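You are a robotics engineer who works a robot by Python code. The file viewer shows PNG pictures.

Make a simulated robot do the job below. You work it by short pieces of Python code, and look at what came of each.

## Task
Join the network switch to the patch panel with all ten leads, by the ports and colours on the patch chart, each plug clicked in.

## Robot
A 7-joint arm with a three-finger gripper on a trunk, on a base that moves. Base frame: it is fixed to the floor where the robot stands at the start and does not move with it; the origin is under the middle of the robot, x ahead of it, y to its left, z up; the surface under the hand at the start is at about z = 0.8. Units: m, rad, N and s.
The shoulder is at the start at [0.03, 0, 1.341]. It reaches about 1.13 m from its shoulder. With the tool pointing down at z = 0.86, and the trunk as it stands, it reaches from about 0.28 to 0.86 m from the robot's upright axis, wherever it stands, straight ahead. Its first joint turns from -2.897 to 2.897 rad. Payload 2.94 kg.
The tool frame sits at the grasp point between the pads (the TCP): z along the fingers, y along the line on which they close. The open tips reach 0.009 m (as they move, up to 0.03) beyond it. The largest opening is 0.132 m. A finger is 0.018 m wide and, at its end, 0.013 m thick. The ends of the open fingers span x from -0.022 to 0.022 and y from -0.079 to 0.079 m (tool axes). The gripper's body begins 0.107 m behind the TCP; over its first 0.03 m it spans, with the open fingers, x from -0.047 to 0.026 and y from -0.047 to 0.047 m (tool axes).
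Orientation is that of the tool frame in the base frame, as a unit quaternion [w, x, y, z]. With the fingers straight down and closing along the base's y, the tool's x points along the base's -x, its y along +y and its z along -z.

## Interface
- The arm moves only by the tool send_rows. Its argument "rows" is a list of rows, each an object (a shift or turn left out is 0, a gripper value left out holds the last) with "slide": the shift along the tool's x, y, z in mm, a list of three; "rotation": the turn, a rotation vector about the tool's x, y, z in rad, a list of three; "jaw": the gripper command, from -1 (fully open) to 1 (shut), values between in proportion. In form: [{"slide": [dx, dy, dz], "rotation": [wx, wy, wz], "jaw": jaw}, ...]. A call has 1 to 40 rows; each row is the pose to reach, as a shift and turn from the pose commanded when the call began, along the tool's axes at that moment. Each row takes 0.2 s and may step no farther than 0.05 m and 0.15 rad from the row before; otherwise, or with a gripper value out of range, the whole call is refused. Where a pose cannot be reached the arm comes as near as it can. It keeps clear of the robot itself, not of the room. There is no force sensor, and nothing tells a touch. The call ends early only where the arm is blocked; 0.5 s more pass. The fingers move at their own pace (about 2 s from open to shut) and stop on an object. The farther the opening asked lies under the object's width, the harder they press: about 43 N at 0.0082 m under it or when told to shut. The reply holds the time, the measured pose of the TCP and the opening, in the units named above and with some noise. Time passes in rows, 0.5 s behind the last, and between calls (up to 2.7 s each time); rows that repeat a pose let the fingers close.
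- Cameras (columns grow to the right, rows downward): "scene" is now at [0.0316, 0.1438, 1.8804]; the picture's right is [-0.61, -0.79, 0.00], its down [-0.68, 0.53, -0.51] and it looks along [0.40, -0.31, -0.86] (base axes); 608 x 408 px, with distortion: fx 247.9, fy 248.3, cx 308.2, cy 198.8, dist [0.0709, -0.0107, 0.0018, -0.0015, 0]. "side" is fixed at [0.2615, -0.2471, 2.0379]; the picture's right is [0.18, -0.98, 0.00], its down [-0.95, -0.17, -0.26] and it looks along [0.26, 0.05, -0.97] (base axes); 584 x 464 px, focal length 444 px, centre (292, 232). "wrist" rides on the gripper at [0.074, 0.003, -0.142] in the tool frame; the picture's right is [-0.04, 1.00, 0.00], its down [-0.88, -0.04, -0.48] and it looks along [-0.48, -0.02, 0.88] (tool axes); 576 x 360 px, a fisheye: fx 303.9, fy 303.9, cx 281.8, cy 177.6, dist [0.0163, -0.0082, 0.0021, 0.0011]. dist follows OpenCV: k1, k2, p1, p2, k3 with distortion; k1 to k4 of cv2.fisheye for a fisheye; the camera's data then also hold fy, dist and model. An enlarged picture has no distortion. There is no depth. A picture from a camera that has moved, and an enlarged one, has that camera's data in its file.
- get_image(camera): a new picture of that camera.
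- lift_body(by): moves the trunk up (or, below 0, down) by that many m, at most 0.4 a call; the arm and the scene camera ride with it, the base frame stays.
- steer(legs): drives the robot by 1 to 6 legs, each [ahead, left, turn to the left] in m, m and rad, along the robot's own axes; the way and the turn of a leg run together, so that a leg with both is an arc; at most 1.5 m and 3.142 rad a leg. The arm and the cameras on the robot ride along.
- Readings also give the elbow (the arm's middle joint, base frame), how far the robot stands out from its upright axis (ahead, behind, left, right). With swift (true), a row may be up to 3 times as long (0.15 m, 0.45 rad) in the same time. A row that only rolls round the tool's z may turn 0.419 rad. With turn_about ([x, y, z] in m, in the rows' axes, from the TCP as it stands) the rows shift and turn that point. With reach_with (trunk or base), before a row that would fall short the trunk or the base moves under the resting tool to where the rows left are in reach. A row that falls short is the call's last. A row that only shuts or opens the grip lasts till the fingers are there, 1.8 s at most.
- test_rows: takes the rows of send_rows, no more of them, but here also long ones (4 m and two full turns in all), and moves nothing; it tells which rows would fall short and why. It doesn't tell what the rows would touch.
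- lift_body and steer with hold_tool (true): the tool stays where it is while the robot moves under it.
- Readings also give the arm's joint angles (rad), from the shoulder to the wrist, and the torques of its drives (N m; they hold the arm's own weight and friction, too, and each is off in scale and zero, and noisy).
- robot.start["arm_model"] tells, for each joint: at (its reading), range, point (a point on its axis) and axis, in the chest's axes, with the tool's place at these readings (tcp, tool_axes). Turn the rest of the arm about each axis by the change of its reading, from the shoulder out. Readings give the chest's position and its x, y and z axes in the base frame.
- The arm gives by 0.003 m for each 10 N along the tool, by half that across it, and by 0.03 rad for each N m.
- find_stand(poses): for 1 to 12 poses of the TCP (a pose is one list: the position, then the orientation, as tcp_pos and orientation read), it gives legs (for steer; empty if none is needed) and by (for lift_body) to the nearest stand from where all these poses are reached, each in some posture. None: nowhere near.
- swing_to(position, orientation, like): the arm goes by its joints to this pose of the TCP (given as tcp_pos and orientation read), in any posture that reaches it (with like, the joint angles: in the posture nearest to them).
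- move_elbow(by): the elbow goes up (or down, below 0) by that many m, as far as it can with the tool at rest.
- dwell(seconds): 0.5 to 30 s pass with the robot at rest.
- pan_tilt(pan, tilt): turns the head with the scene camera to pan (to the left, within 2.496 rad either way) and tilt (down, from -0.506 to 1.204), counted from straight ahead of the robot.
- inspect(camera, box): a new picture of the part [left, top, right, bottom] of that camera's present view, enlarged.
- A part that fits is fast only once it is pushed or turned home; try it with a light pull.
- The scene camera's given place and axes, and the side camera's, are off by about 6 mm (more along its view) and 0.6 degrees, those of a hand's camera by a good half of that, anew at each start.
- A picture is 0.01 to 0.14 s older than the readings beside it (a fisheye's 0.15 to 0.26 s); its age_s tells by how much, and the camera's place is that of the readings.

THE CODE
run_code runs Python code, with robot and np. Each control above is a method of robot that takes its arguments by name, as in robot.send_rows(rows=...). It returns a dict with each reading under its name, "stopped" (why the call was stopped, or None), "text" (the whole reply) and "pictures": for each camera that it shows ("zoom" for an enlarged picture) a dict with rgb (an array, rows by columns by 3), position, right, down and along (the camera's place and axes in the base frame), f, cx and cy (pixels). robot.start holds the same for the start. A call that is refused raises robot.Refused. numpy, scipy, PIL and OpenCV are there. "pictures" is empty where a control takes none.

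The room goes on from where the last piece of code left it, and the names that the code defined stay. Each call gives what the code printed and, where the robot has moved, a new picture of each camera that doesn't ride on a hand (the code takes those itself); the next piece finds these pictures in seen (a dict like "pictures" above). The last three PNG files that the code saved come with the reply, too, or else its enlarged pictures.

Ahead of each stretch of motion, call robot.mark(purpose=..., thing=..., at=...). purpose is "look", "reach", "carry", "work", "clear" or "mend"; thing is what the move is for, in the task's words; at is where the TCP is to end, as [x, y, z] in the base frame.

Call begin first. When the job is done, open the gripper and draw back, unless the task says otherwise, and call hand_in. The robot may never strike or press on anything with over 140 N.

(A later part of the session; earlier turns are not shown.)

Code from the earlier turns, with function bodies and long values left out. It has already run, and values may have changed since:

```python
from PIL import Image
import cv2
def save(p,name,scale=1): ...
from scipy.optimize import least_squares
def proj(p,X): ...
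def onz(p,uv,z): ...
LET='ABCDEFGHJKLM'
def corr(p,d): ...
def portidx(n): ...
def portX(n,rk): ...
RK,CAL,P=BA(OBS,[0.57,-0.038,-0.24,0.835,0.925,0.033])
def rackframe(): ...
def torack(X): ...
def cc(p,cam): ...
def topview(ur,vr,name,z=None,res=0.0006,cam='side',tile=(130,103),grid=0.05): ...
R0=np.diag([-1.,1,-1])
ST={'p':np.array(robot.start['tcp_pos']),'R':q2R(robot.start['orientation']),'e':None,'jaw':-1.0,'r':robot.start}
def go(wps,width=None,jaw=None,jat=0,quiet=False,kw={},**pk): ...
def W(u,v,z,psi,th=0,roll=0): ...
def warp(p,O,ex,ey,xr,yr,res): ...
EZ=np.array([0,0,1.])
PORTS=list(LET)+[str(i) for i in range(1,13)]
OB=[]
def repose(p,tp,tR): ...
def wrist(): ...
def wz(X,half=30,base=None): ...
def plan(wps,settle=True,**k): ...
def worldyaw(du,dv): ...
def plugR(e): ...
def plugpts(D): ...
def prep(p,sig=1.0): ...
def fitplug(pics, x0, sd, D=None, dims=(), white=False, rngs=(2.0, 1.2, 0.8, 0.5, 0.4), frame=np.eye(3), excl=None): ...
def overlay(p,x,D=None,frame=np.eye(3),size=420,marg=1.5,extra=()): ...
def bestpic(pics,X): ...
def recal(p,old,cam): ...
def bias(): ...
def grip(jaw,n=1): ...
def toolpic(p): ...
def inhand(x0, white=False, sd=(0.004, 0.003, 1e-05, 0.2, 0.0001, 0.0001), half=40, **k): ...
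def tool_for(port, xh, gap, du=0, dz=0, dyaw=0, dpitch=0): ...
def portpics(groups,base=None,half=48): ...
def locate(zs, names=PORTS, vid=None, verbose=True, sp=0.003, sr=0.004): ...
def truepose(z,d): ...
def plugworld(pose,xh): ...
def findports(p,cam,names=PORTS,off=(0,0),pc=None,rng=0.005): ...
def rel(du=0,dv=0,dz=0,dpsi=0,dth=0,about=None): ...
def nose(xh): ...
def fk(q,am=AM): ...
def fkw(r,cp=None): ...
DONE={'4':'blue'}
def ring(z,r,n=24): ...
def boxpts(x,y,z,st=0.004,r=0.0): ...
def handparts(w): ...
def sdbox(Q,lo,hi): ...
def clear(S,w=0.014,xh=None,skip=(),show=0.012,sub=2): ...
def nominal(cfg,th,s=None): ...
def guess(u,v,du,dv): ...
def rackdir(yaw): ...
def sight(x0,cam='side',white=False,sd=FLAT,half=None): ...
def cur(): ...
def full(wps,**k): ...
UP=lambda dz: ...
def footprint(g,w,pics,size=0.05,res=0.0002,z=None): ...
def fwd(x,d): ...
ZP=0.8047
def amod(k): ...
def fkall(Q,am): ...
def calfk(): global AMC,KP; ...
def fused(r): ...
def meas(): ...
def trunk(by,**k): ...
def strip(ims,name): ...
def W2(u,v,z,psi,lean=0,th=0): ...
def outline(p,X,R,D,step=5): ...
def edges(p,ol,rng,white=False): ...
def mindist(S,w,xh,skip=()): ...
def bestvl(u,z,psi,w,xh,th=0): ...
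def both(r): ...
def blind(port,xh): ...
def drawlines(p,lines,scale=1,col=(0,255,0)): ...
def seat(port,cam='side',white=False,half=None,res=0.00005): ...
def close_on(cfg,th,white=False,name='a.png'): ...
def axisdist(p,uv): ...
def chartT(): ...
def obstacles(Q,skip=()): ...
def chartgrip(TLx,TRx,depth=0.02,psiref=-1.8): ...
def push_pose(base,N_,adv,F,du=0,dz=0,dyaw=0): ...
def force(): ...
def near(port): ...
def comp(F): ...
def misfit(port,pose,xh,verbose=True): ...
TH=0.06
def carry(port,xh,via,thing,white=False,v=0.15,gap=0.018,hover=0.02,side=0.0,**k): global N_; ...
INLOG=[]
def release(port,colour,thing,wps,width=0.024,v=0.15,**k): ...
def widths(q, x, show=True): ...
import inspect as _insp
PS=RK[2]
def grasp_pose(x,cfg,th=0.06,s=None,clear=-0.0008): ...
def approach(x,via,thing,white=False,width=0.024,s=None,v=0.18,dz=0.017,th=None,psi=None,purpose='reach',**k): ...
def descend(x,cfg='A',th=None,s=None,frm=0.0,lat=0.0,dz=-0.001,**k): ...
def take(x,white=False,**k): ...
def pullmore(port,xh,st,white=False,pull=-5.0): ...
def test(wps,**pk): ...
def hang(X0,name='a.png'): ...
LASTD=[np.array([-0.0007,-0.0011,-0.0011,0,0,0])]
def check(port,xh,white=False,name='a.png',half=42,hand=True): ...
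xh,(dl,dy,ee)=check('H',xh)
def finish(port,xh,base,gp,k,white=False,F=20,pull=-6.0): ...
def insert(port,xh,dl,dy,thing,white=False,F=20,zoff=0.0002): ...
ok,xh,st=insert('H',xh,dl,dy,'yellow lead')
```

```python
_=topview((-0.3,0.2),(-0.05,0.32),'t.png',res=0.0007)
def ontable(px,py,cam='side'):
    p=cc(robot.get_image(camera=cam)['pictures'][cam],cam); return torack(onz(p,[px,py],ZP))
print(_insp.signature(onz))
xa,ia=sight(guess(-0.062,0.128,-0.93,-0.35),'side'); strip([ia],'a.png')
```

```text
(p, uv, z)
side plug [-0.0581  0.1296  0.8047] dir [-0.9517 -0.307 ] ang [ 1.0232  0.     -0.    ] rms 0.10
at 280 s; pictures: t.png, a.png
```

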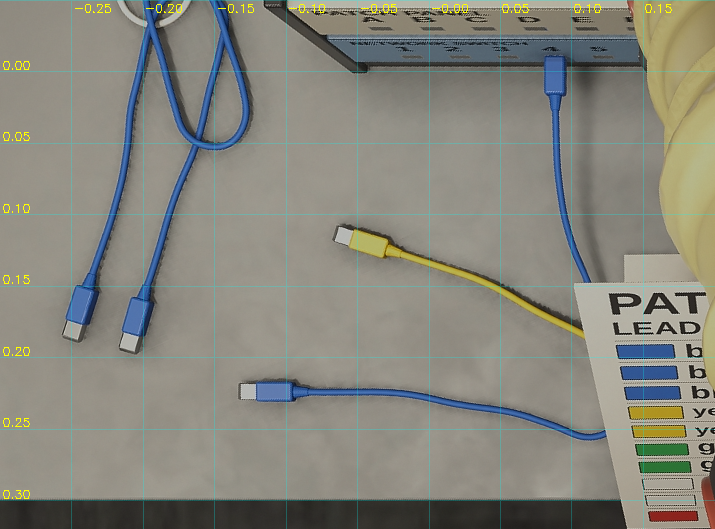

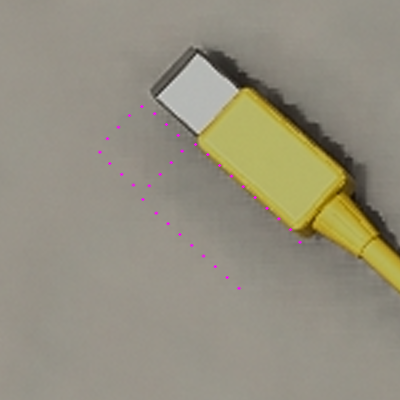

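```python
xa,ia=sight(guess(-0.054,0.116,-0.95,-0.3),'side'); strip([ia],'b.png')
assert np.linalg.norm(torack(xa[:3])[:2]-[-0.054,0.116])<0.005
g=grasp_pose(xa,'A',TH)
via=[W(0.08,0.07,1.01,0.5,0.06),W(-0.02,0.115,0.94,1.0,0.06)]
assert test([rel(0,0.002,0.018),W(0.22,0.04,1.025,PS,0.06)]+via+[g+UP(0.05),g])
r=release('H','yellow','yellow lead',[W(0.215,0.04,1.025,PS+0.05,0.06)],width=0.026)
x=approach(xa,via,'yellow lead',psi=1.02,width=0.026,v=0.2)
xz,im=sight(x,'wrist',sd=[.004,.004,.004,.2,1e-4,1e-4]); print(ST['r']['tcp_pos'],meas()[0])
Image.fromarray(seat('H','side')).save('c.png')
```

```text
side plug [-0.054   0.1166  0.8047] dir [-0.9546 -0.2978] ang [1.0328 0.     0.    ] rms 0.48
every row is in reach
clear: finger-rack 8.2@0.00
t 281.5 stop None rack [0.2244 0.0307 0.9663] e [-0.2051  0.0455  0.0005] w 0.0199 | meas-cmd(u,v,z) mm [0.4 0.3 0.7] rot [ 0.0019  0.0042 -0.0028] j [-0.079, 0.351, 0.637, 1.649, -0.026, 0.454, 0.312] trunk [-0.345, 0.195]
t 283.1 stop None rack [0.2163 0.0399 1.0264] e [-0.1845  0.0577 -0.0006] w 0.0254 | meas-cmd(u,v,z) mm [ 1.3 -0.1  1.4] rot [-0.0001  0.0024  0.001 ] j [-0.101, 0.26, 0.565, 1.731, -0.031, 0.524, 0.316] trunk [-0.345, 0.195]
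clear: 
t 286.3 stop None rack [-0.0299  0.1254  0.8453] e [1.0322 0.0564 0.0016] w 0.0254 | meas-cmd(u,v,z) mm [-0.3  0.8 -0.1] rot [-0.0023  0.0032 -0.0007] j [-0.534, 0.672, 0.625, 1.421, 0.08, 0.37, -0.569] trunk [-0.345, 0.195]
wrist plug [-0.0517  0.1177  0.8047] dir [-0.9541 -0.2994] ang [ 1.0312 -0.      0.    ] rms 0.30
wrist plug [-0.0523  0.1175  0.8035] dir [-0.9541 -0.2993] ang [ 1.0313 -0.     -0.    ] rms 0.27
[0.4447, 0.0229, 0.8463] [0.4448 0.0227 0.8453]
H side plug front (u,v) mm [0.11 0.55] rms 0.07
at 286 s; pictures: scene, side, b.png, a.png, c.png
```

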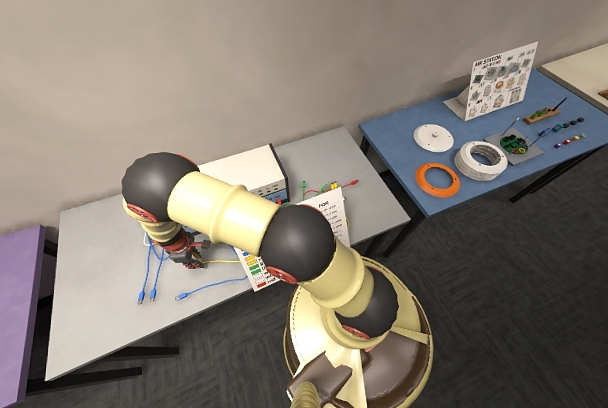

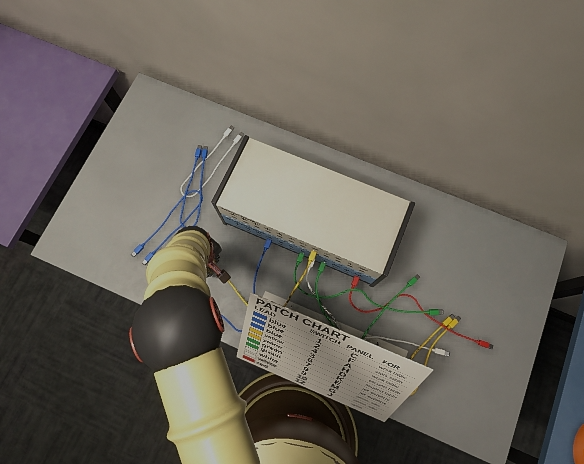

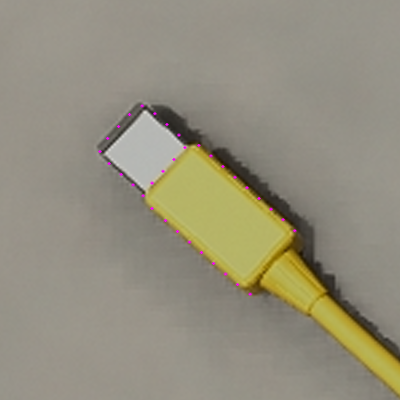

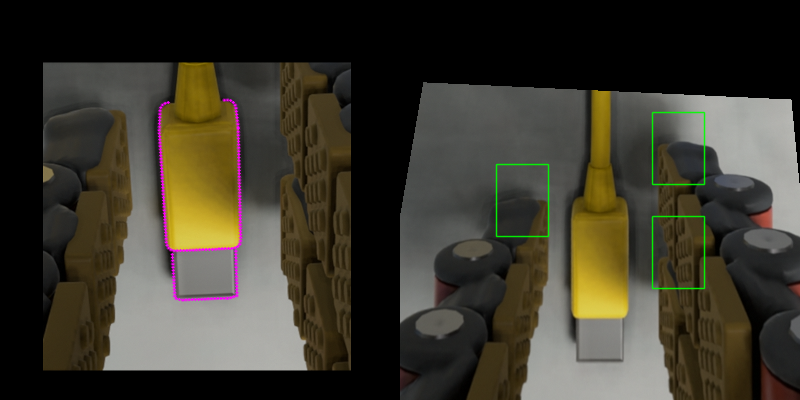

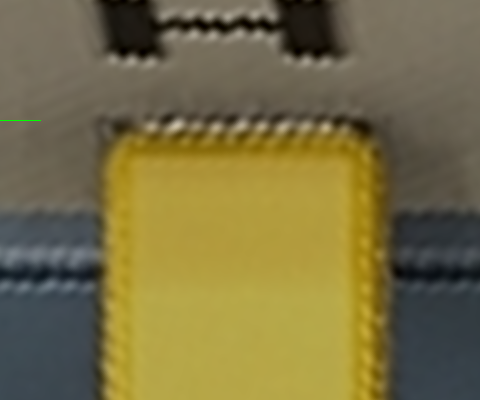

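```python
x[:2]=xz[:2]
xh,xf=take(x,dz=-0.0015); assert xf[2]<0.0285 and ST['r']['grip_width']>0.012
xh[:3]=(xh[:3]+xf[:3])/2
via=[rel(0,0,0.025),W(-0.015,0.10,0.895,0.75,0.06),W(0.04,0.065,0.91,PS+0.3,0.06)]
xh,(dl,dy,ee)=carry('3',xh,via,'yellow lead',v=0.13,hover=0.018,side=-0.002)
```

```text
t 287.4 stop None rack [-0.0271  0.1248  0.8308] e [ 1.0327  0.065  -0.    ] w 0.0254 | meas-cmd(u,v,z) mm [-0.8  0.   2.5] rot [ 0.0031 -0.001   0.0011] j [-0.529, 0.695, 0.635, 1.408, 0.098, 0.34, -0.59] trunk [-0.345, 0.195]
raw [0.4435, 0.019, 0.832] [0.63, -20.11, -25.61, -7.39, 0.2, 0.09, -0.23]
t 288.6 stop None rack [-0.026   0.1245  0.8289] e [1.0304 0.0626 0.001 ] w 0.014 | meas-cmd(u,v,z) mm [ 0.2 -0.3  0.6] rot [ 0.0017  0.0011 -0.0011] j [-0.527, 0.696, 0.635, 1.408, 0.096, 0.342, -0.59] trunk [-0.345, 0.195]
in hand [-0.0267 -0.0003  0.0268 -0.0103 -0.0613 -0.    ] rms 0.23 nominal z 0.0282 tq [-0.93, -21.68, -27.83, -7.93, 0.04, -0.2, -0.14]
z-free [-0.0269 -0.0003  0.0271 -0.0104 -0.0613 -0.    ] 0.24 raw z 0.829
clear: plug-rack 6.0@1.00, finger-plugs 8.1@1.00, box-rack 10.7@1.00
t 291.9 stop None rack [0.0634 0.047  0.8827] e [-0.2256  0.0663  0.0025] w 0.014 | meas-cmd(u,v,z) mm [-0.5  0.4  1.8] rot [ 0.002  -0.0056 -0.0004] j [-0.356, 0.6, 0.616, 1.457, -0.086, 0.407, 0.663] trunk [-0.345, 0.195]
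ports 5 6 F G  d [ 0.6  0.8  0.1 -1.6  1.3 -0.7] | hand [-0.0268 -0.0003  0.0269 -0.0092] F 0.6 w 0.014
nose vs 3 (u,v,z) mm [-1.02  5.96  1.45] seat 5.09 yaw -0.001 pitch 0.003 roll 0.002
at 292 s; pictures: scene, side, w.png, a.png
```

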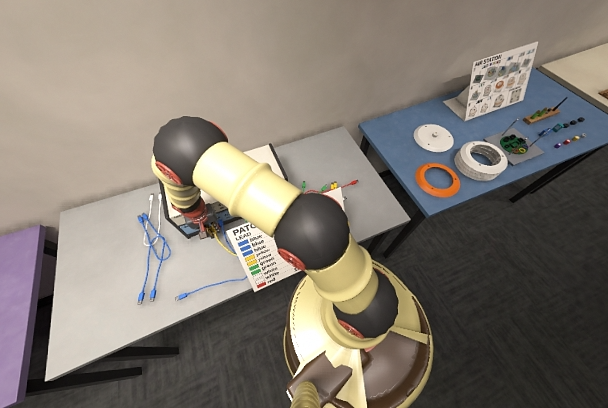

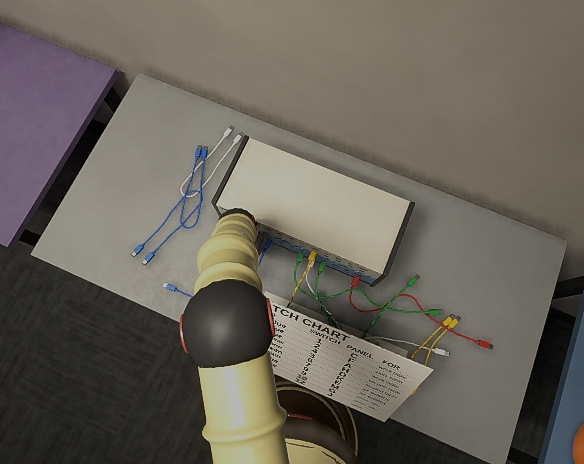

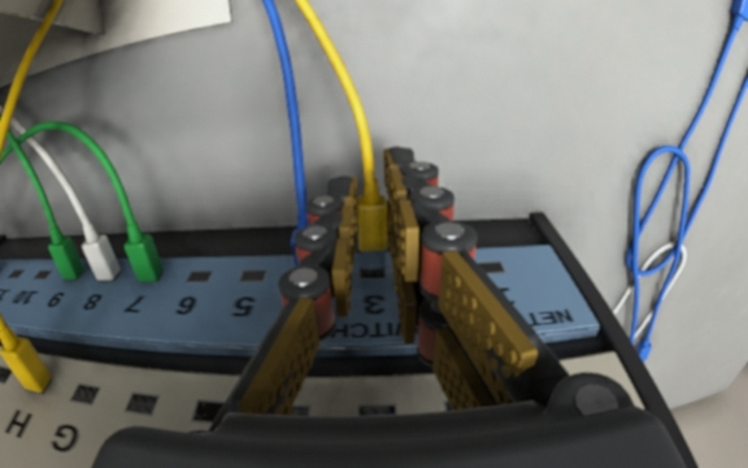

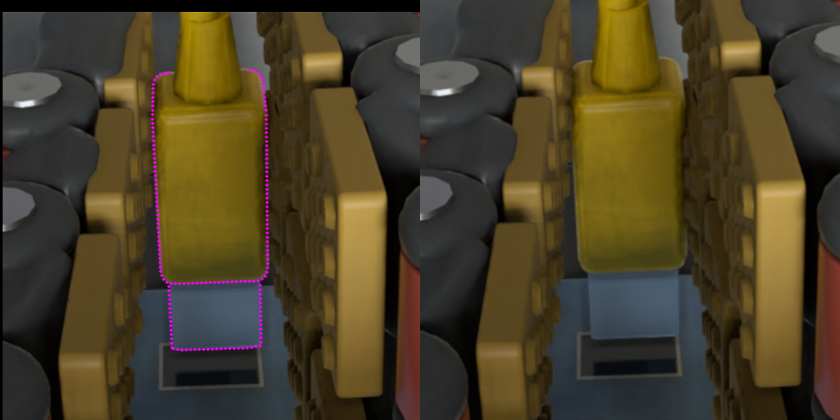

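```python
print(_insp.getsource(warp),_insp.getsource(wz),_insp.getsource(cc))
seenz=[]; 
for ob in OB:
    if ob[0]=='wrist' and not any(ob[1] is z for z in seenz): seenz.append(ob[1])
print(len(OB),len(seenz))
for z in seenz: print([ob[2] for ob in OB if ob[1] is z],[ob[5] for ob in OB if ob[1] is z][:1],np.round(torack(z['position']),3),round(z['f']))
import glob; print(glob.glob('/usr/share/fonts/**/*.ttf',recursive=True)[:20])
```

```text
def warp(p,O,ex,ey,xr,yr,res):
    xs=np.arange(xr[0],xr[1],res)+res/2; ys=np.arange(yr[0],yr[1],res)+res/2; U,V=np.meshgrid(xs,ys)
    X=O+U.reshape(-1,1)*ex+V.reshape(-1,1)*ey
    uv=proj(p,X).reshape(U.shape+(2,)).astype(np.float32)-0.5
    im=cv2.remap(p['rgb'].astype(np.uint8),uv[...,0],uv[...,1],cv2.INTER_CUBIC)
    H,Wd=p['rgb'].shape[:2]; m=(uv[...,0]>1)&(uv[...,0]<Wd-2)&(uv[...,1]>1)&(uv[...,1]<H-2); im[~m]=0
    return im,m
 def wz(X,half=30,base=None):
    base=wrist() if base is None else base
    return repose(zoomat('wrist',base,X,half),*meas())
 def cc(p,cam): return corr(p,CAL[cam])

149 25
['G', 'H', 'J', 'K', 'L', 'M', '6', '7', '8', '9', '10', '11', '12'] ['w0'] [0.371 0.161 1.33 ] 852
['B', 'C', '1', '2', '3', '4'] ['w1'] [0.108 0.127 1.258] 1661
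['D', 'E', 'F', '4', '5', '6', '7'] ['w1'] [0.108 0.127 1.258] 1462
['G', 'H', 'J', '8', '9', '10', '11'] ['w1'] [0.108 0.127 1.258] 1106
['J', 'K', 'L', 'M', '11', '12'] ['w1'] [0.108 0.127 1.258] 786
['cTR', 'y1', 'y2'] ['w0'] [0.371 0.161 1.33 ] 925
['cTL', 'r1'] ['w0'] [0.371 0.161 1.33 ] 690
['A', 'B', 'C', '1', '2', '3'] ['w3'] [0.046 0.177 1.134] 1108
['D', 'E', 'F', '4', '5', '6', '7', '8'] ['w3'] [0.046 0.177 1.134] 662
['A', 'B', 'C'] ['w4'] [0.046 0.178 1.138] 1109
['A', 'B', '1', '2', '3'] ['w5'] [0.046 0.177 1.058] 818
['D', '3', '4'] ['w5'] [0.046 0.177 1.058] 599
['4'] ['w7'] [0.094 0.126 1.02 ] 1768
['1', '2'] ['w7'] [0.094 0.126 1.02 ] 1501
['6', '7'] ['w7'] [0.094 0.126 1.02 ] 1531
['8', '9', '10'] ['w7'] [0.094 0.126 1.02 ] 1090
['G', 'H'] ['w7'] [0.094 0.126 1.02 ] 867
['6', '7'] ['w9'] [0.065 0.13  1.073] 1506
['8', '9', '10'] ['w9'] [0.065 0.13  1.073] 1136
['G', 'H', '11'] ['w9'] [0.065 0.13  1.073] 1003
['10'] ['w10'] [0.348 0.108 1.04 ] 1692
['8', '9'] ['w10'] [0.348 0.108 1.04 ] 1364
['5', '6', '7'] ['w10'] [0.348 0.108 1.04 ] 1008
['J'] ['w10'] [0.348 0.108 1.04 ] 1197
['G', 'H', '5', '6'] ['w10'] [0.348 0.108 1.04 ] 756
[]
at 292 s; pictures: none, as the robot has not moved
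```

```python
o,n,t=rackframe()
def localtex(z,k,res=0.00015,ur=(-0.016,0.016),zr=(-0.036,0.008)):
    # texture round port k, tied to that port as found in the same picture
    obs=[ob for ob in OB if ob[1] is z and ob[2] in PORTS]
    def res_(d): return np.r_[np.concatenate([(proj(corr(z,CAL['wrist']+d),portX(ob[2],RK))[0]-ob[3])/0.7 for ob in obs]),d/np.r_[[0.002]*3,[0.004]*3]]
    d=least_squares(res_,np.zeros(6),x_scale=1e-3).x; pc=corr(z,CAL['wrist']+d)
    return warp(pc,portX(k,RK),t,-EZ,ur,zr,res)
rows=[]
for row in (LET,[str(i+1) for i in range(12)]):
    ims=[]
    for k in row:
        best=None
        for z in seenz:
            if not any(ob[1] is z and ob[2]==k for ob in OB): continue
            im,m=localtex(z,k); dv=z['position']-portX(k,RK); q=z['f']*abs(dv@n)/(dv@dv)*(m.mean()>0.97)
            if best is None or q>best[0]: best=(q,im)
        ims.append(best[1] if best else np.zeros_like(im))
    rows.append(np.hstack(ims))
Image.fromarray(np.vstack(rows)).resize((1920,440)).save('a.png')
```

```text
at 292 s; pictures: a.png
```

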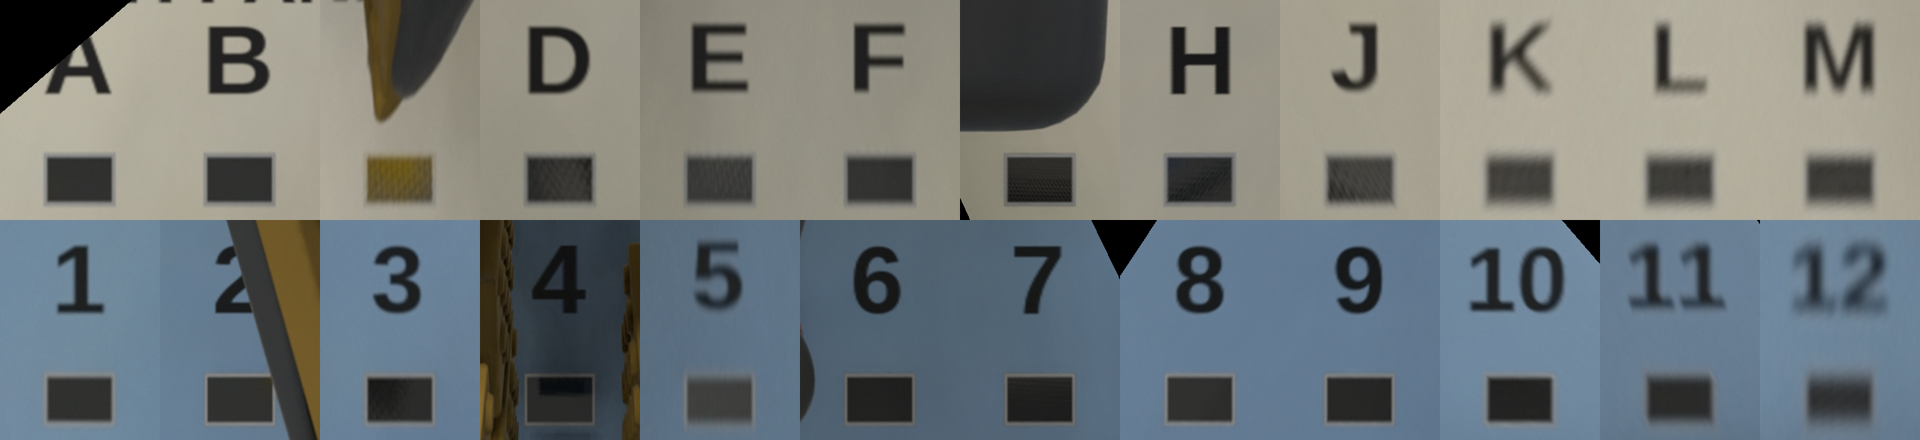

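```python
LRES=0.00015; LZ=0.024; LH=(0.0115,0.0088)
VIEWPC=[]
byv={}
for ob in OB:
    if ob[0]=='wrist' and ob[2] in PORTS: byv.setdefault(id(ob[1]),[]).append(ob)
for obs in byv.values():
    z=obs[0][1]
    def res_(d): return np.r_[np.concatenate([(proj(corr(z,CAL['wrist']+d),portX(ob[2],RK))[0]-ob[3])/0.7 for ob in obs]),d/np.r_[[0.002]*3,[0.004]*3]]
    d=least_squares(res_,np.zeros(6),x_scale=1e-3).x; VIEWPC.append((corr(z,CAL['wrist']+d),[ob[2] for ob in obs]))
LV=[0.0]
def labX(k): o,n,t=rackframe(); return portX(k,RK)+EZ*LZ-n*LV[0]
def labwarp(pc,k,m=0.0):
    o,n,t=rackframe(); N=int(round(m/LRES)); a,b=int(LH[0]/LRES)+N,int(LH[1]/LRES)+N
    im,ms=warp(pc,labX(k),t,-EZ,(-a*LRES,(a-.5)*LRES),(-b*LRES,(b-.5)*LRES),LRES); g=im.astype(np.float32).mean(2)
    return g,ms
CAND={}
for k in PORTS:
    for pc,ks in VIEWPC:
        if k not in ks: continue
        g,ms=labwarp(pc,k)
        if ms.mean()<1: continue
        bd=np.r_[g[:4].ravel(),g[-4:].ravel(),g[:,:4].ravel(),g[:,-4:].ravel()]
        if bd.std()/bd.mean()>0.09: continue
        dv=pc['position']-labX(k); CAND.setdefault(k,[]).append((pc['f']*abs(dv@n)/(dv@dv),g/np.median(bd),pc,dv[2]/abs(dv@n),(dv@t)/abs(dv@n)))
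def ncc(g,T):
    r=cv2.matchTemplate(cv2.GaussianBlur(g,(0,0),1.5),cv2.GaussianBlur(T,(0,0),1.5),cv2.TM_CCOEFF_NORMED); i,j=np.unravel_index(r.argmax(),r.shape)
    if i in(0,r.shape[0]-1) or j in(0,r.shape[1]-1): return 0,0,0
    pk=lambda a_,b_,c_:0.5*(a_-c_)/(a_-2*b_+c_-1e-9)
    return r[i,j],(j+pk(*r[i,j-1:j+2])-(r.shape[1]-1)/2)*LRES,(i+pk(*r[i-1:i+2,j])-(r.shape[0]-1)/2)*LRES
A=[];B=[]
for k,cs in CAND.items():
    cs.sort(key=lambda a:-a[0])
    for c in cs[1:]:
        g,ms=labwarp(c[2],k,0.002); s,du,dz=ncc(g,cs[0][1])
        if s>0.85: A+=[c[3]-cs[0][3],-(c[4]-cs[0][4])]; B+=[dz,du]
A=np.array(A);B=np.array(B); lv=A@B/(A@A); print(sorted(CAND),len(A),'label plane v',lv,'resid',np.std(B-lv*A),np.std(B))
```

```text
['1', '10', '11', '12', '2', '3', '4', '5', '6', '7', '8', '9', 'B', 'D', 'E', 'F', 'G', 'H', 'J', 'K', 'L', 'M'] 96 label plane v -0.00034257144404951136 resid 8.874523594240085e-05 0.00043914747543681056
at 292 s; pictures: none, as the robot has not moved
```

```python
LV[0]=lv; TPL={}; TQ={}
def mktpl(pc,k):
    g,ms=labwarp(pc,k)
    if ms.mean()<1: return None
    bd=np.r_[g[:4].ravel(),g[-4:].ravel(),g[:,:4].ravel(),g[:,-4:].ravel()]
    return None if bd.std()/bd.mean()>0.09 else g/np.median(bd)
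for k,cs in CAND.items():
    for c in cs:
        T=mktpl(c[2],k)
        if T is not None: TPL[k]=T; TQ[k]=c[0]; break
def findlabels(pc,names,m=0.004):
    o,n,t=rackframe(); out={}; H,Wd=pc['rgb'].shape[:2]
    for k in names:
        if k not in TPL: continue
        uv=proj(pc,[labX(k)+t*a+EZ*b for a in(-.012,.012) for b in(-.009,.009)])
        if uv.min()<2 or uv[:,0].max()>Wd-2 or uv[:,1].max()>H-2: continue
        g,ms=labwarp(pc,k,m); g[~ms]=np.median(g[ms]); s,du,dz=ncc(g,TPL[k])
        if s>0.9: out[k]=proj(pc,labX(k)+t*du-EZ*dz)[0]
    return out
def locate2(port=None,base=None,span=6):
    base=wrist() if base is None else base; pb=cc(base,'wrist'); zs=[]
    i=portidx(port)[0] if port else None
    for k in PORTS:
        if port and abs(portidx(k)[0]-i)>span: continue
        a,b=proj(pb,[portX(k,RK),labX(k)]); ins=lambda uv:14<uv[0]<562 and 10<uv[1]<335
        if ins(b) and ins(a): zs.append((k,wz([portX(k,RK)*0.45+labX(k)*0.55],46,base)))
        elif ins(a) and k not in DONE and k!=port: zs.append((k,wz([portX(k,RK)],40,base)))
    d=np.zeros(6)
    for it in range(2):
        obs=[]
        for k,z in zs:
            pc=corr(z,CAL['wrist']+d)
            if k not in DONE and k!=port and (port is None or abs(portidx(k)[0]-i)>1 or portidx(k)[1]!=portidx(port)[1]):
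                obs+=[(z,portX(k,RK),uv,k) for _,uv in findports(z,'wrist',[k],pc=pc).items()]
            obs+=[(z,labX(k),uv,k.lower()+"'") for _,uv in findlabels(pc,[k]).items()]
        def res(d): return np.r_[np.concatenate([(proj(corr(z,CAL['wrist']+d),X)[0]-uv)/0.7 for z,X,uv,_ in obs]),d/np.r_[[0.003]*3,[0.004]*3]]
        s=least_squares(res,d,x_scale=1e-3,loss='soft_l1',f_scale=2); d=s.x
    globals()['LASTZ']=(zs,d,obs)
    return zs[0][1],d,obs,float(np.sqrt(np.mean(s.fun[:-6]**2)))*0.7
def check(port,xh,white=False,name='a.png',half=42,hand=True):
    z0,d,obs,rms=locate2(port); x=xh; LASTD[0]=d
    if hand:
        x,e,q=inhand(xh,half=half,white=white)
        if name: strip([overlay(q,x,frame=R0,size=420,marg=1.5),cv2.resize(q['rgb'].astype(np.uint8),(420,420))],name)
    print('marks',' '.join(a[3] for a in obs),'rms %.1f'%rms,'d',np.round(d*1e3,1),'| hand',x[:4],'F %.1f'%force(),'w',ST['r']['grip_width']); 
    return x,misfit(port,truepose(z0,d),x)
import time; t0=time.time(); xh,(dl,dy,ee)=check('3',xh); print(time.time()-t0)
ks=[k for k in PORTS if k in TPL]; Image.fromarray(np.clip(np.vstack([np.hstack([TPL[k] for k in ks[:11]]),np.hstack([TPL[k] for k in ks[11:22]])])*200,0,255).astype(np.uint8)).save('b.png')
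```

```text
marks F G g' h' 3' 5 5' 6 6' 7' 8' 9' rms 0.6 d [ 0.2  0.9 -0.1 -2.2 -1.  -0.1] | hand [-0.0269 -0.0003  0.0269 -0.0103] F 0.6 w 0.014
nose vs 3 (u,v,z) mm [-0.99  6.07  1.53] seat 5.16 yaw 0.000 pitch 0.003 roll 0.004
27.020848989486694
at 292 s; pictures: a.png, b.png
```

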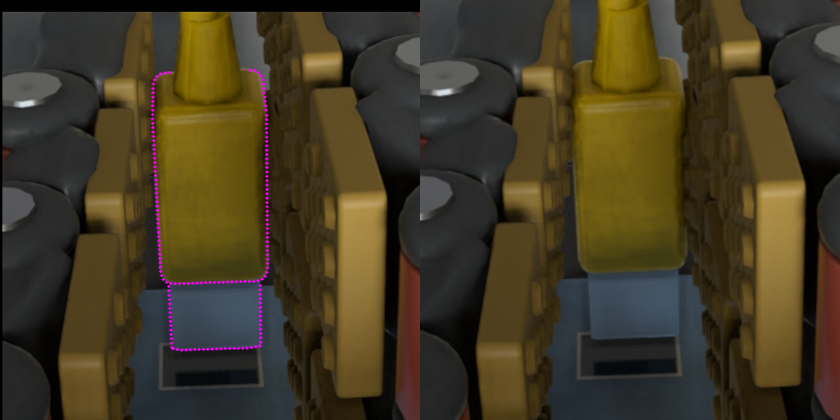

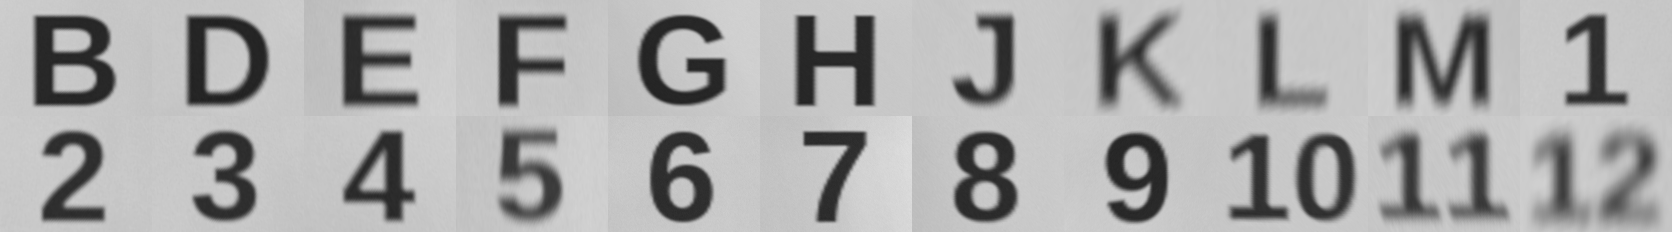

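```python
def locate2(port=None,base=None,span=6,nmax=11):
    base=wrist() if base is None else base; pb=cc(base,'wrist'); zs=[]; c=[]
    i,row=portidx(port) if port else (None,None)
    for k in PORTS:
        j,rw=portidx(k)
        if port and (abs(j-i)>span or abs(j-i)==1 or (j==i and rw!=row)): continue
        a,b=proj(pb,[portX(k,RK),labX(k)]); ins=lambda uv:14<uv[0]<562 and 10<uv[1]<(305 if 75<uv[0]<520 else 345)
        sc=abs(j-i)+(0.5 if k in DONE else 0)+(0.7 if rw!=row else 0) if port else 0
        if ins(b) and ins(a) and (k in TPL or k not in DONE): c.append((sc,k,portX(k,RK)*0.45+labX(k)*0.55,46))
        elif ins(a) and k not in DONE and k!=port: c.append((sc,k,portX(k,RK),40))
    c.sort(key=lambda a:a[0]); zs=[(k,wz([X],h,base)) for _,k,X,h in c[:nmax]]
    d=np.zeros(6)
    for it in range(2):
        obs=[]
        for k,z in zs:
            pc=corr(z,CAL['wrist']+d)
            if k not in DONE and k!=port: obs+=[(z,portX(k,RK),uv,k) for _,uv in findports(z,'wrist',[k],pc=pc).items()]
            obs+=[(z,labX(k),uv,k.lower()+"'") for _,uv in findlabels(pc,[k]).items()]
        def res(d): return np.r_[np.concatenate([(proj(corr(z,CAL['wrist']+d),X)[0]-uv)/0.7 for z,X,uv,_ in obs]),d/np.r_[[0.003]*3,[0.004]*3]]
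        s=least_squares(res,d,x_scale=1e-3,loss='soft_l1',f_scale=2); d=s.x
    globals()['LASTZ']=(zs,d,obs)
    return zs[0][1],d,obs,float(np.sqrt(np.mean(s.fun[:-6]**2)))*0.7
t0=time.time(); ok,xh,st=insert('3',xh,dl,dy,'yellow lead'); print(time.time()-t0)
```

```text
marks 1 5 5' 6 6' 7' G g' 8' 9' rms 0.6 d [ 0.5  0.8 -0.7 -1.1 -1.4  0.8] | hand [-0.0268 -0.0003  0.0269 -0.0103] F -0.1 w 0.014
nose vs 3 (u,v,z) mm [ 1.05  2.32 -0.68] seat 2.74 yaw 0.001 pitch 0.004 roll 0.004
marks 1 5 5' 6 6' 7' G g' 8' 9' rms 0.6 d [-0.4  0.2 -0.7 -0.8 -2.1 -1.3] | hand [-0.0268 -0.0003  0.0269 -0.011 ] F 12.3 w 0.014
nose vs 3 (u,v,z) mm [ 0.81  0.77 -0.22] seat 0.90 yaw 0.004 pitch -0.006 roll 0.001
NOT ENTERED
32.20692324638367
at 294 s; pictures: scene, side, a.png
```

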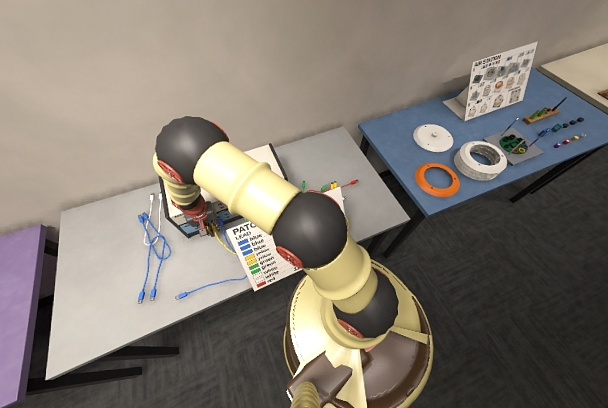

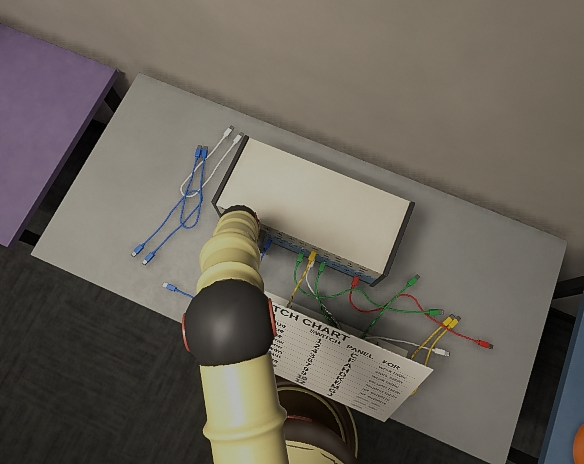

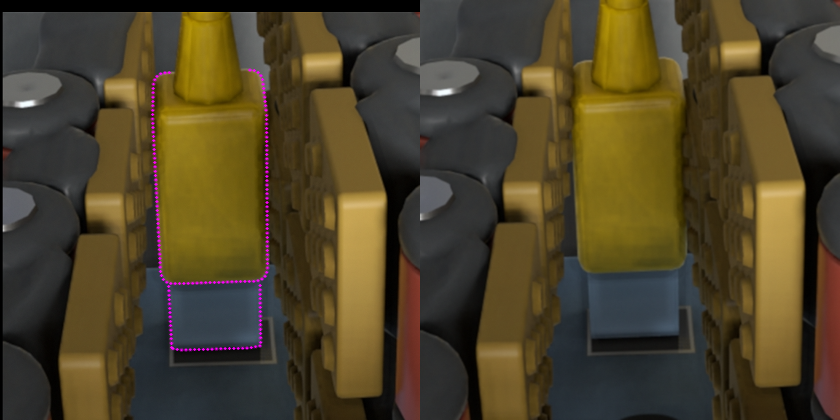

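```python
base,gp,k,d1=st
zc=-(d1[1]-0.6*d1[2])/0.6; print('true z at contact',zc)
dzh=d1[2]-zc; xh2=xh.copy(); xh2[2]+=dzh*0.8; xh2[0]-=dzh*0.8*0.55; xh2,e,q=inhand(xh2); print(xh2,e)
N_=nose(xh2); k2=dict(du=k['du']-d1[0],dz=k['dz']-zc,dyaw=k['dyaw'])
robot.mark(purpose='mend',thing='yellow lead',at=[float(v) for v in push_pose(base,N_,gp+0.0117,0,**k2)[:3]])
go([push_pose(base,N_,0.0,0,du=k['du'],dz=k['dz'],dyaw=k['dyaw']),push_pose(base,N_,0.0003,0,**k2)],v=0.03,rad=0.001,quiet=True)
xh,(dl,dy,ee)=check('3',xh2)
```

```text
true z at contact -0.0015041637438594163
[-0.0274 -0.0003  0.0279 -0.0115 -0.0613 -0.    ] 0.3542161256785751
marks 3' 1 5 5' 6 6' F 7' G g' 8' 9' rms 0.5 d [-0.5 -0.8  1.4 -1.2 -2.9 -1.2] | hand [-0.0277 -0.0005  0.0279 -0.0217] F -0.2 w 0.014
nose vs 3 (u,v,z) mm [-0.11  1.44 -0.09] seat 1.49 yaw -0.010 pitch 0.003 roll 0.005
at 296 s; pictures: scene, side, a.png
```

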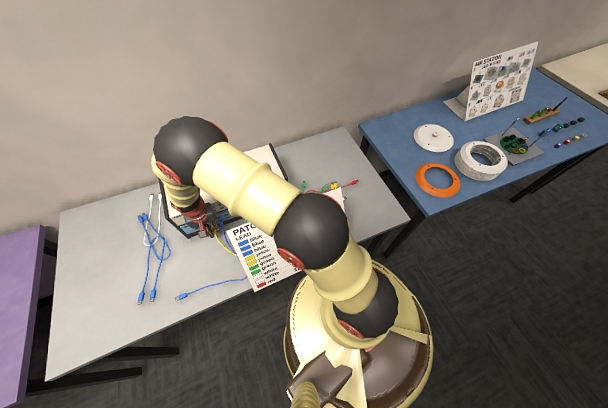

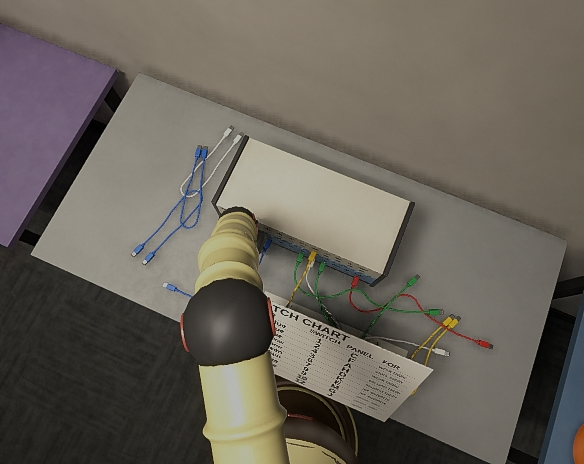

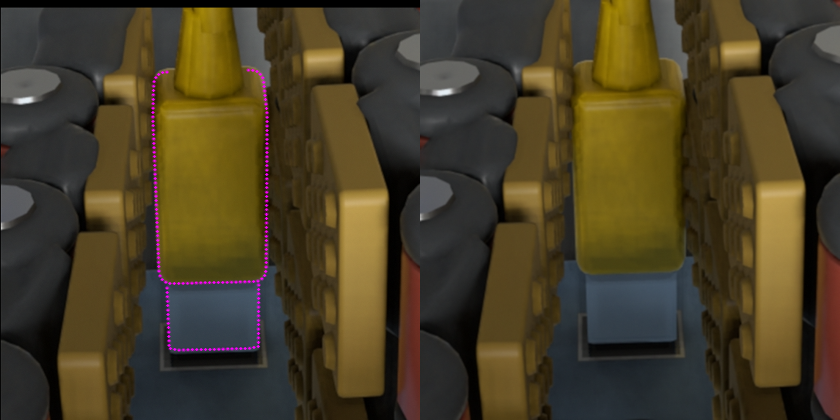

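```python
def enter(port,xh,dl,dy,white=False,F=20,zo=0.0002):
    N_=nose(xh); base=cur(); gp=dl[1]; k=dict(du=-dl[0]*0.8,dz=(zo-dl[2])*0.8,dyaw=-dy)
    go([push_pose(base,N_,max(gp-0.001,0.0003),0,**k),push_pose(base,N_,gp+0.002,0.3,**k),push_pose(base,N_,gp+0.0048,2.0,**k)],v=0.025,rad=0.001,quiet=True)
    xh,(d1,_,_)=check(port,xh,white,name='a.png'); s1=(d1[1]-0.6*d1[2])*1e3
    if s1>-2.3 or d1[1]>-0.002: print('NOT ENTERED'); return False,xh,(base,gp,k,d1)
    return finish(port,xh,base,gp,k,white,F)
def insert(port,xh,dl,dy,thing,white=False,F=20,zoff=0.0002):
    zo=zoff; N_=nose(xh)
    robot.mark(purpose='work',thing=thing,at=[float(v) for v in rel(-dl[0],-dl[1]-0.0117,-dl[2])[:3]])
    for it in range(3):
        if it and abs(dl[0])<0.0009 and abs(dl[2]-zo)<0.0008 and abs(dy)<0.02: break
        cu=dl[0]+(0.7*np.clip(LASTD[0][0],-0.002,0.002) if it==0 else 0)
        go([rel(-cu*0.85,-(dl[1]-(0.0025 if it==0 else 0.0015)),(zo-dl[2])*0.85,-dy,about=N_)],v=0.03,quiet=True)
        xh,(dl,dy,ee)=check(port,xh,white,name='a.png')
    return enter(port,xh,dl,dy,white,F,zo)
robot.mark(purpose='work',thing='yellow lead',at=[float(v) for v in rel(-dl[0],-dl[1]-0.0117,-dl[2])[:3]])
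ok,xh,st=enter('3',xh,dl,dy)
```

```text
marks 3' 1 5 5' 6 6' F 7' G g' 8' 9' rms 0.5 d [-1.2 -0.6 -1.5 -2.2 -0.7 -0.2] | hand [-0.0275 -0.0006  0.0279 -0.0284] F 2.2 w 0.014
nose vs 3 (u,v,z) mm [ 0.23 -2.86  0.76] seat -3.32 yaw -0.007 pitch -0.002 roll 0.004
marks 1 1' 5 5' E 6 6' F 7' G g' 8' 9' rms 0.5 d [-0.4  0.2 -0.5 -2.7 -1.9  2.2] | hand [-0.0275 -0.0007  0.0279 -0.031 ] F 18.6 w 0.014
nose vs 3 (u,v,z) mm [  0.32 -11.8    0.53] seat -12.11 yaw -0.005 pitch 0.001 roll 0.001
marks 1 1' 5 5' E 6 6' F 7' G g' 8' 9' rms 0.6 d [ 0.3  1.1 -0.1 -2.2  2.1 -0.1] | hand [-0.0275 -0.0007  0.0279 -0.0315] F -2.9 w 0.014
nose vs 3 (u,v,z) mm [  0.43 -11.77   0.37] seat -11.99 yaw -0.008 pitch -0.008 roll 0.004
HELD pull -5.8
at 300 s; pictures: scene, side, a.png, b.png
```

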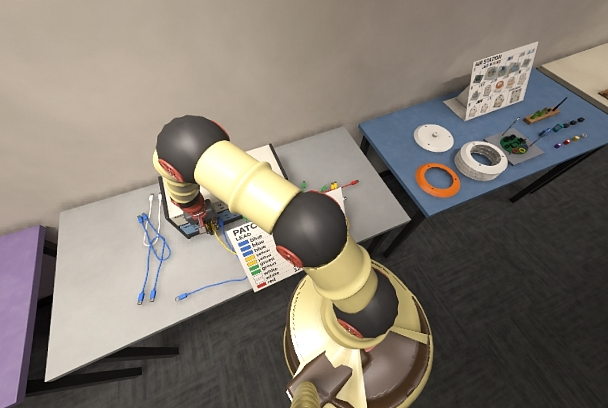

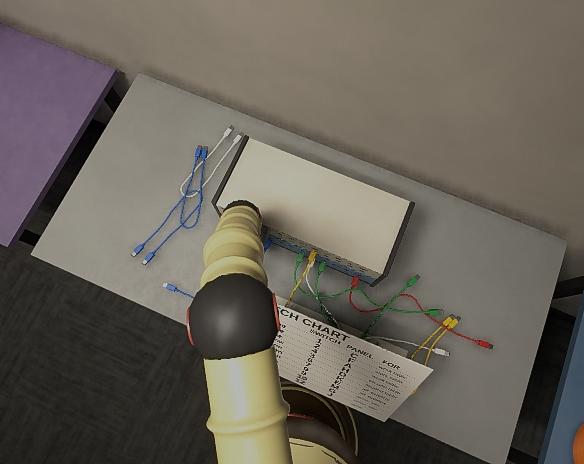

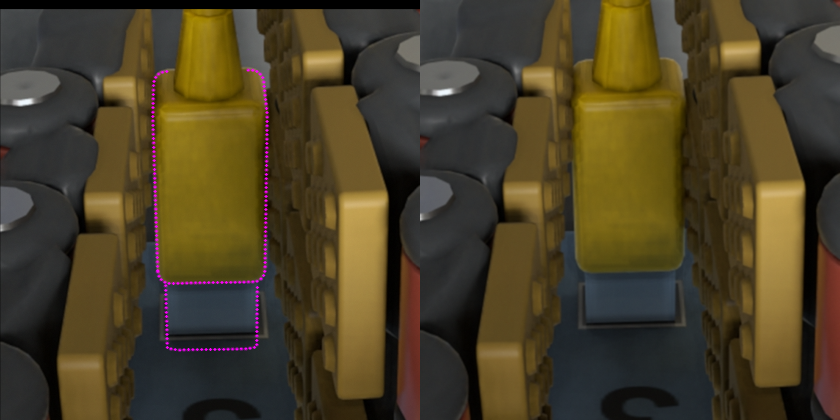

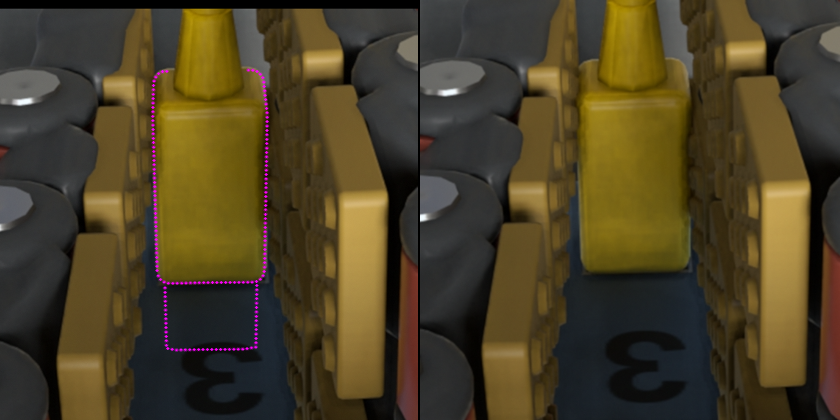

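```python
_=topview((0.40,0.85),(-0.14,0.28),'t.png',res=0.00045)
xa,ia=sight(guess(0.650,-0.008,0.45,-0.89),'side'); xb,ib=sight(guess(0.634,-0.005,0.45,-0.89),'side'); strip([ia,ib],'a.png')
```

```text
side plug [ 0.6484 -0.006   0.8047] dir [ 0.416  -0.9094] ang [-0.6646 -0.     -0.    ] rms 0.50
side plug [ 0.6326 -0.0039  0.8047] dir [ 0.4635 -0.8861] ang [-0.7175 -0.      0.    ] rms 0.52
at 300 s; pictures: t.png, a.png
```

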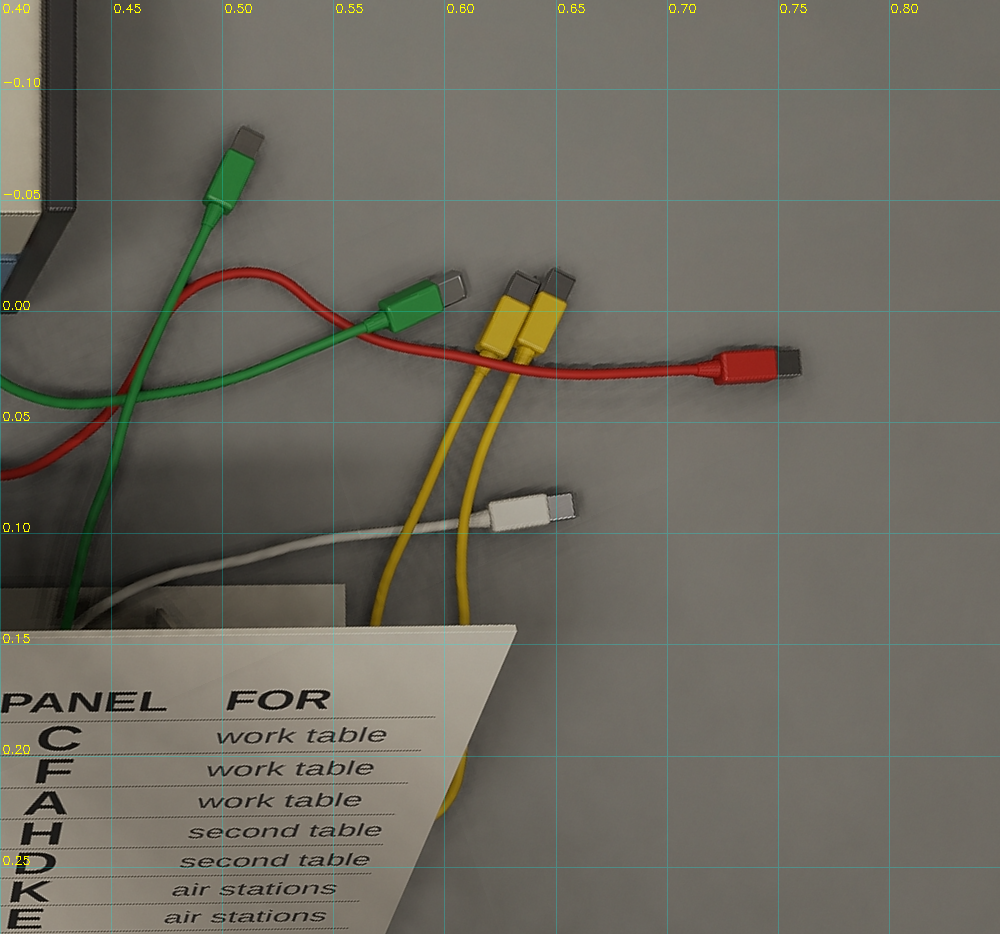

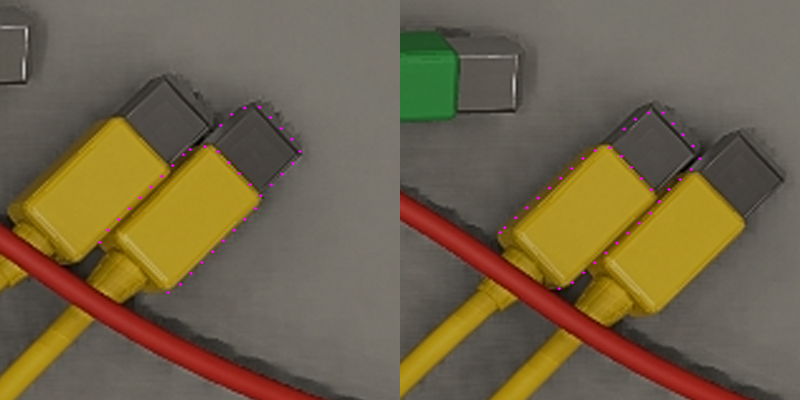

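```python
g=grasp_pose(xa,'A',TH,-0.012); print(torack(g[:3]),g[3:])
via=[W(0.12,0.05,1.03,PS-0.1,0.06),W(0.42,0.05,1.04,PS-0.3,0.06),W(0.6,0.02,0.95,-0.65,0.06)]
assert test([rel(0,0.002,0.018),W(0.064,0.04,0.96,PS,0.06)]+via+[g+UP(0.05),g])
r=release('3','yellow','yellow lead',[W(0.066,0.04,0.96,PS,0.06)],width=0.022)
x=approach(xa,via,'yellow lead',psi=-0.66,width=0.022,v=0.22,s=-0.012,dz=0.02)
save(wrist(),'w.png',1.3)
Image.fromarray(seat('3','side')).save('c.png')
```

```text
[ 0.6527 -0.0155  0.8298] [-0.6646  0.06    0.    ]
every row is in reach
clear: finger-plugs 2.6@0.00, finger-rack 9.9@0.00
t 300.5 stop None rack [0.0645 0.0325 0.8828] e [-0.211   0.0556  0.0024] w 0.0198 | meas-cmd(u,v,z) mm [0.6 0.2 0.4] rot [ 0.0026 -0.0023  0.0052] j [-0.339, 0.627, 0.597, 1.424, -0.063, 0.44, 0.611] trunk [-0.345, 0.195]
t 302.5 stop None rack [0.0663 0.0388 0.9619] e [-0.2342  0.0629  0.0024] w 0.0216 | meas-cmd(u,v,z) mm [ 0.3 -1.2  1.9] rot [ 0.0017 -0.0034  0.0013] j [-0.344, 0.476, 0.572, 1.511, -0.061, 0.522, 0.634] trunk [-0.345, 0.195]
clear: 
t 307.6 stop None rack [ 0.654  -0.0137  0.8486] e [-0.6615  0.0591  0.0031] w 0.0216 | meas-cmd(u,v,z) mm [1.5 0.6 0.7] rot [ 0.003  -0.0011  0.0031] j [0.682, 0.714, 0.586, 1.374, 0.014, 0.403, -0.03] trunk [-0.345, 0.195]
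wrist plug [ 0.6473 -0.007   0.8047] dir [ 0.4347 -0.9006] ang [-0.6852 -0.     -0.    ] rms 0.27
3 side plug front (u,v) mm [-0.41 -0.01] rms 0.50
at 308 s; pictures: scene, side, a.png, w.png, c.png
```

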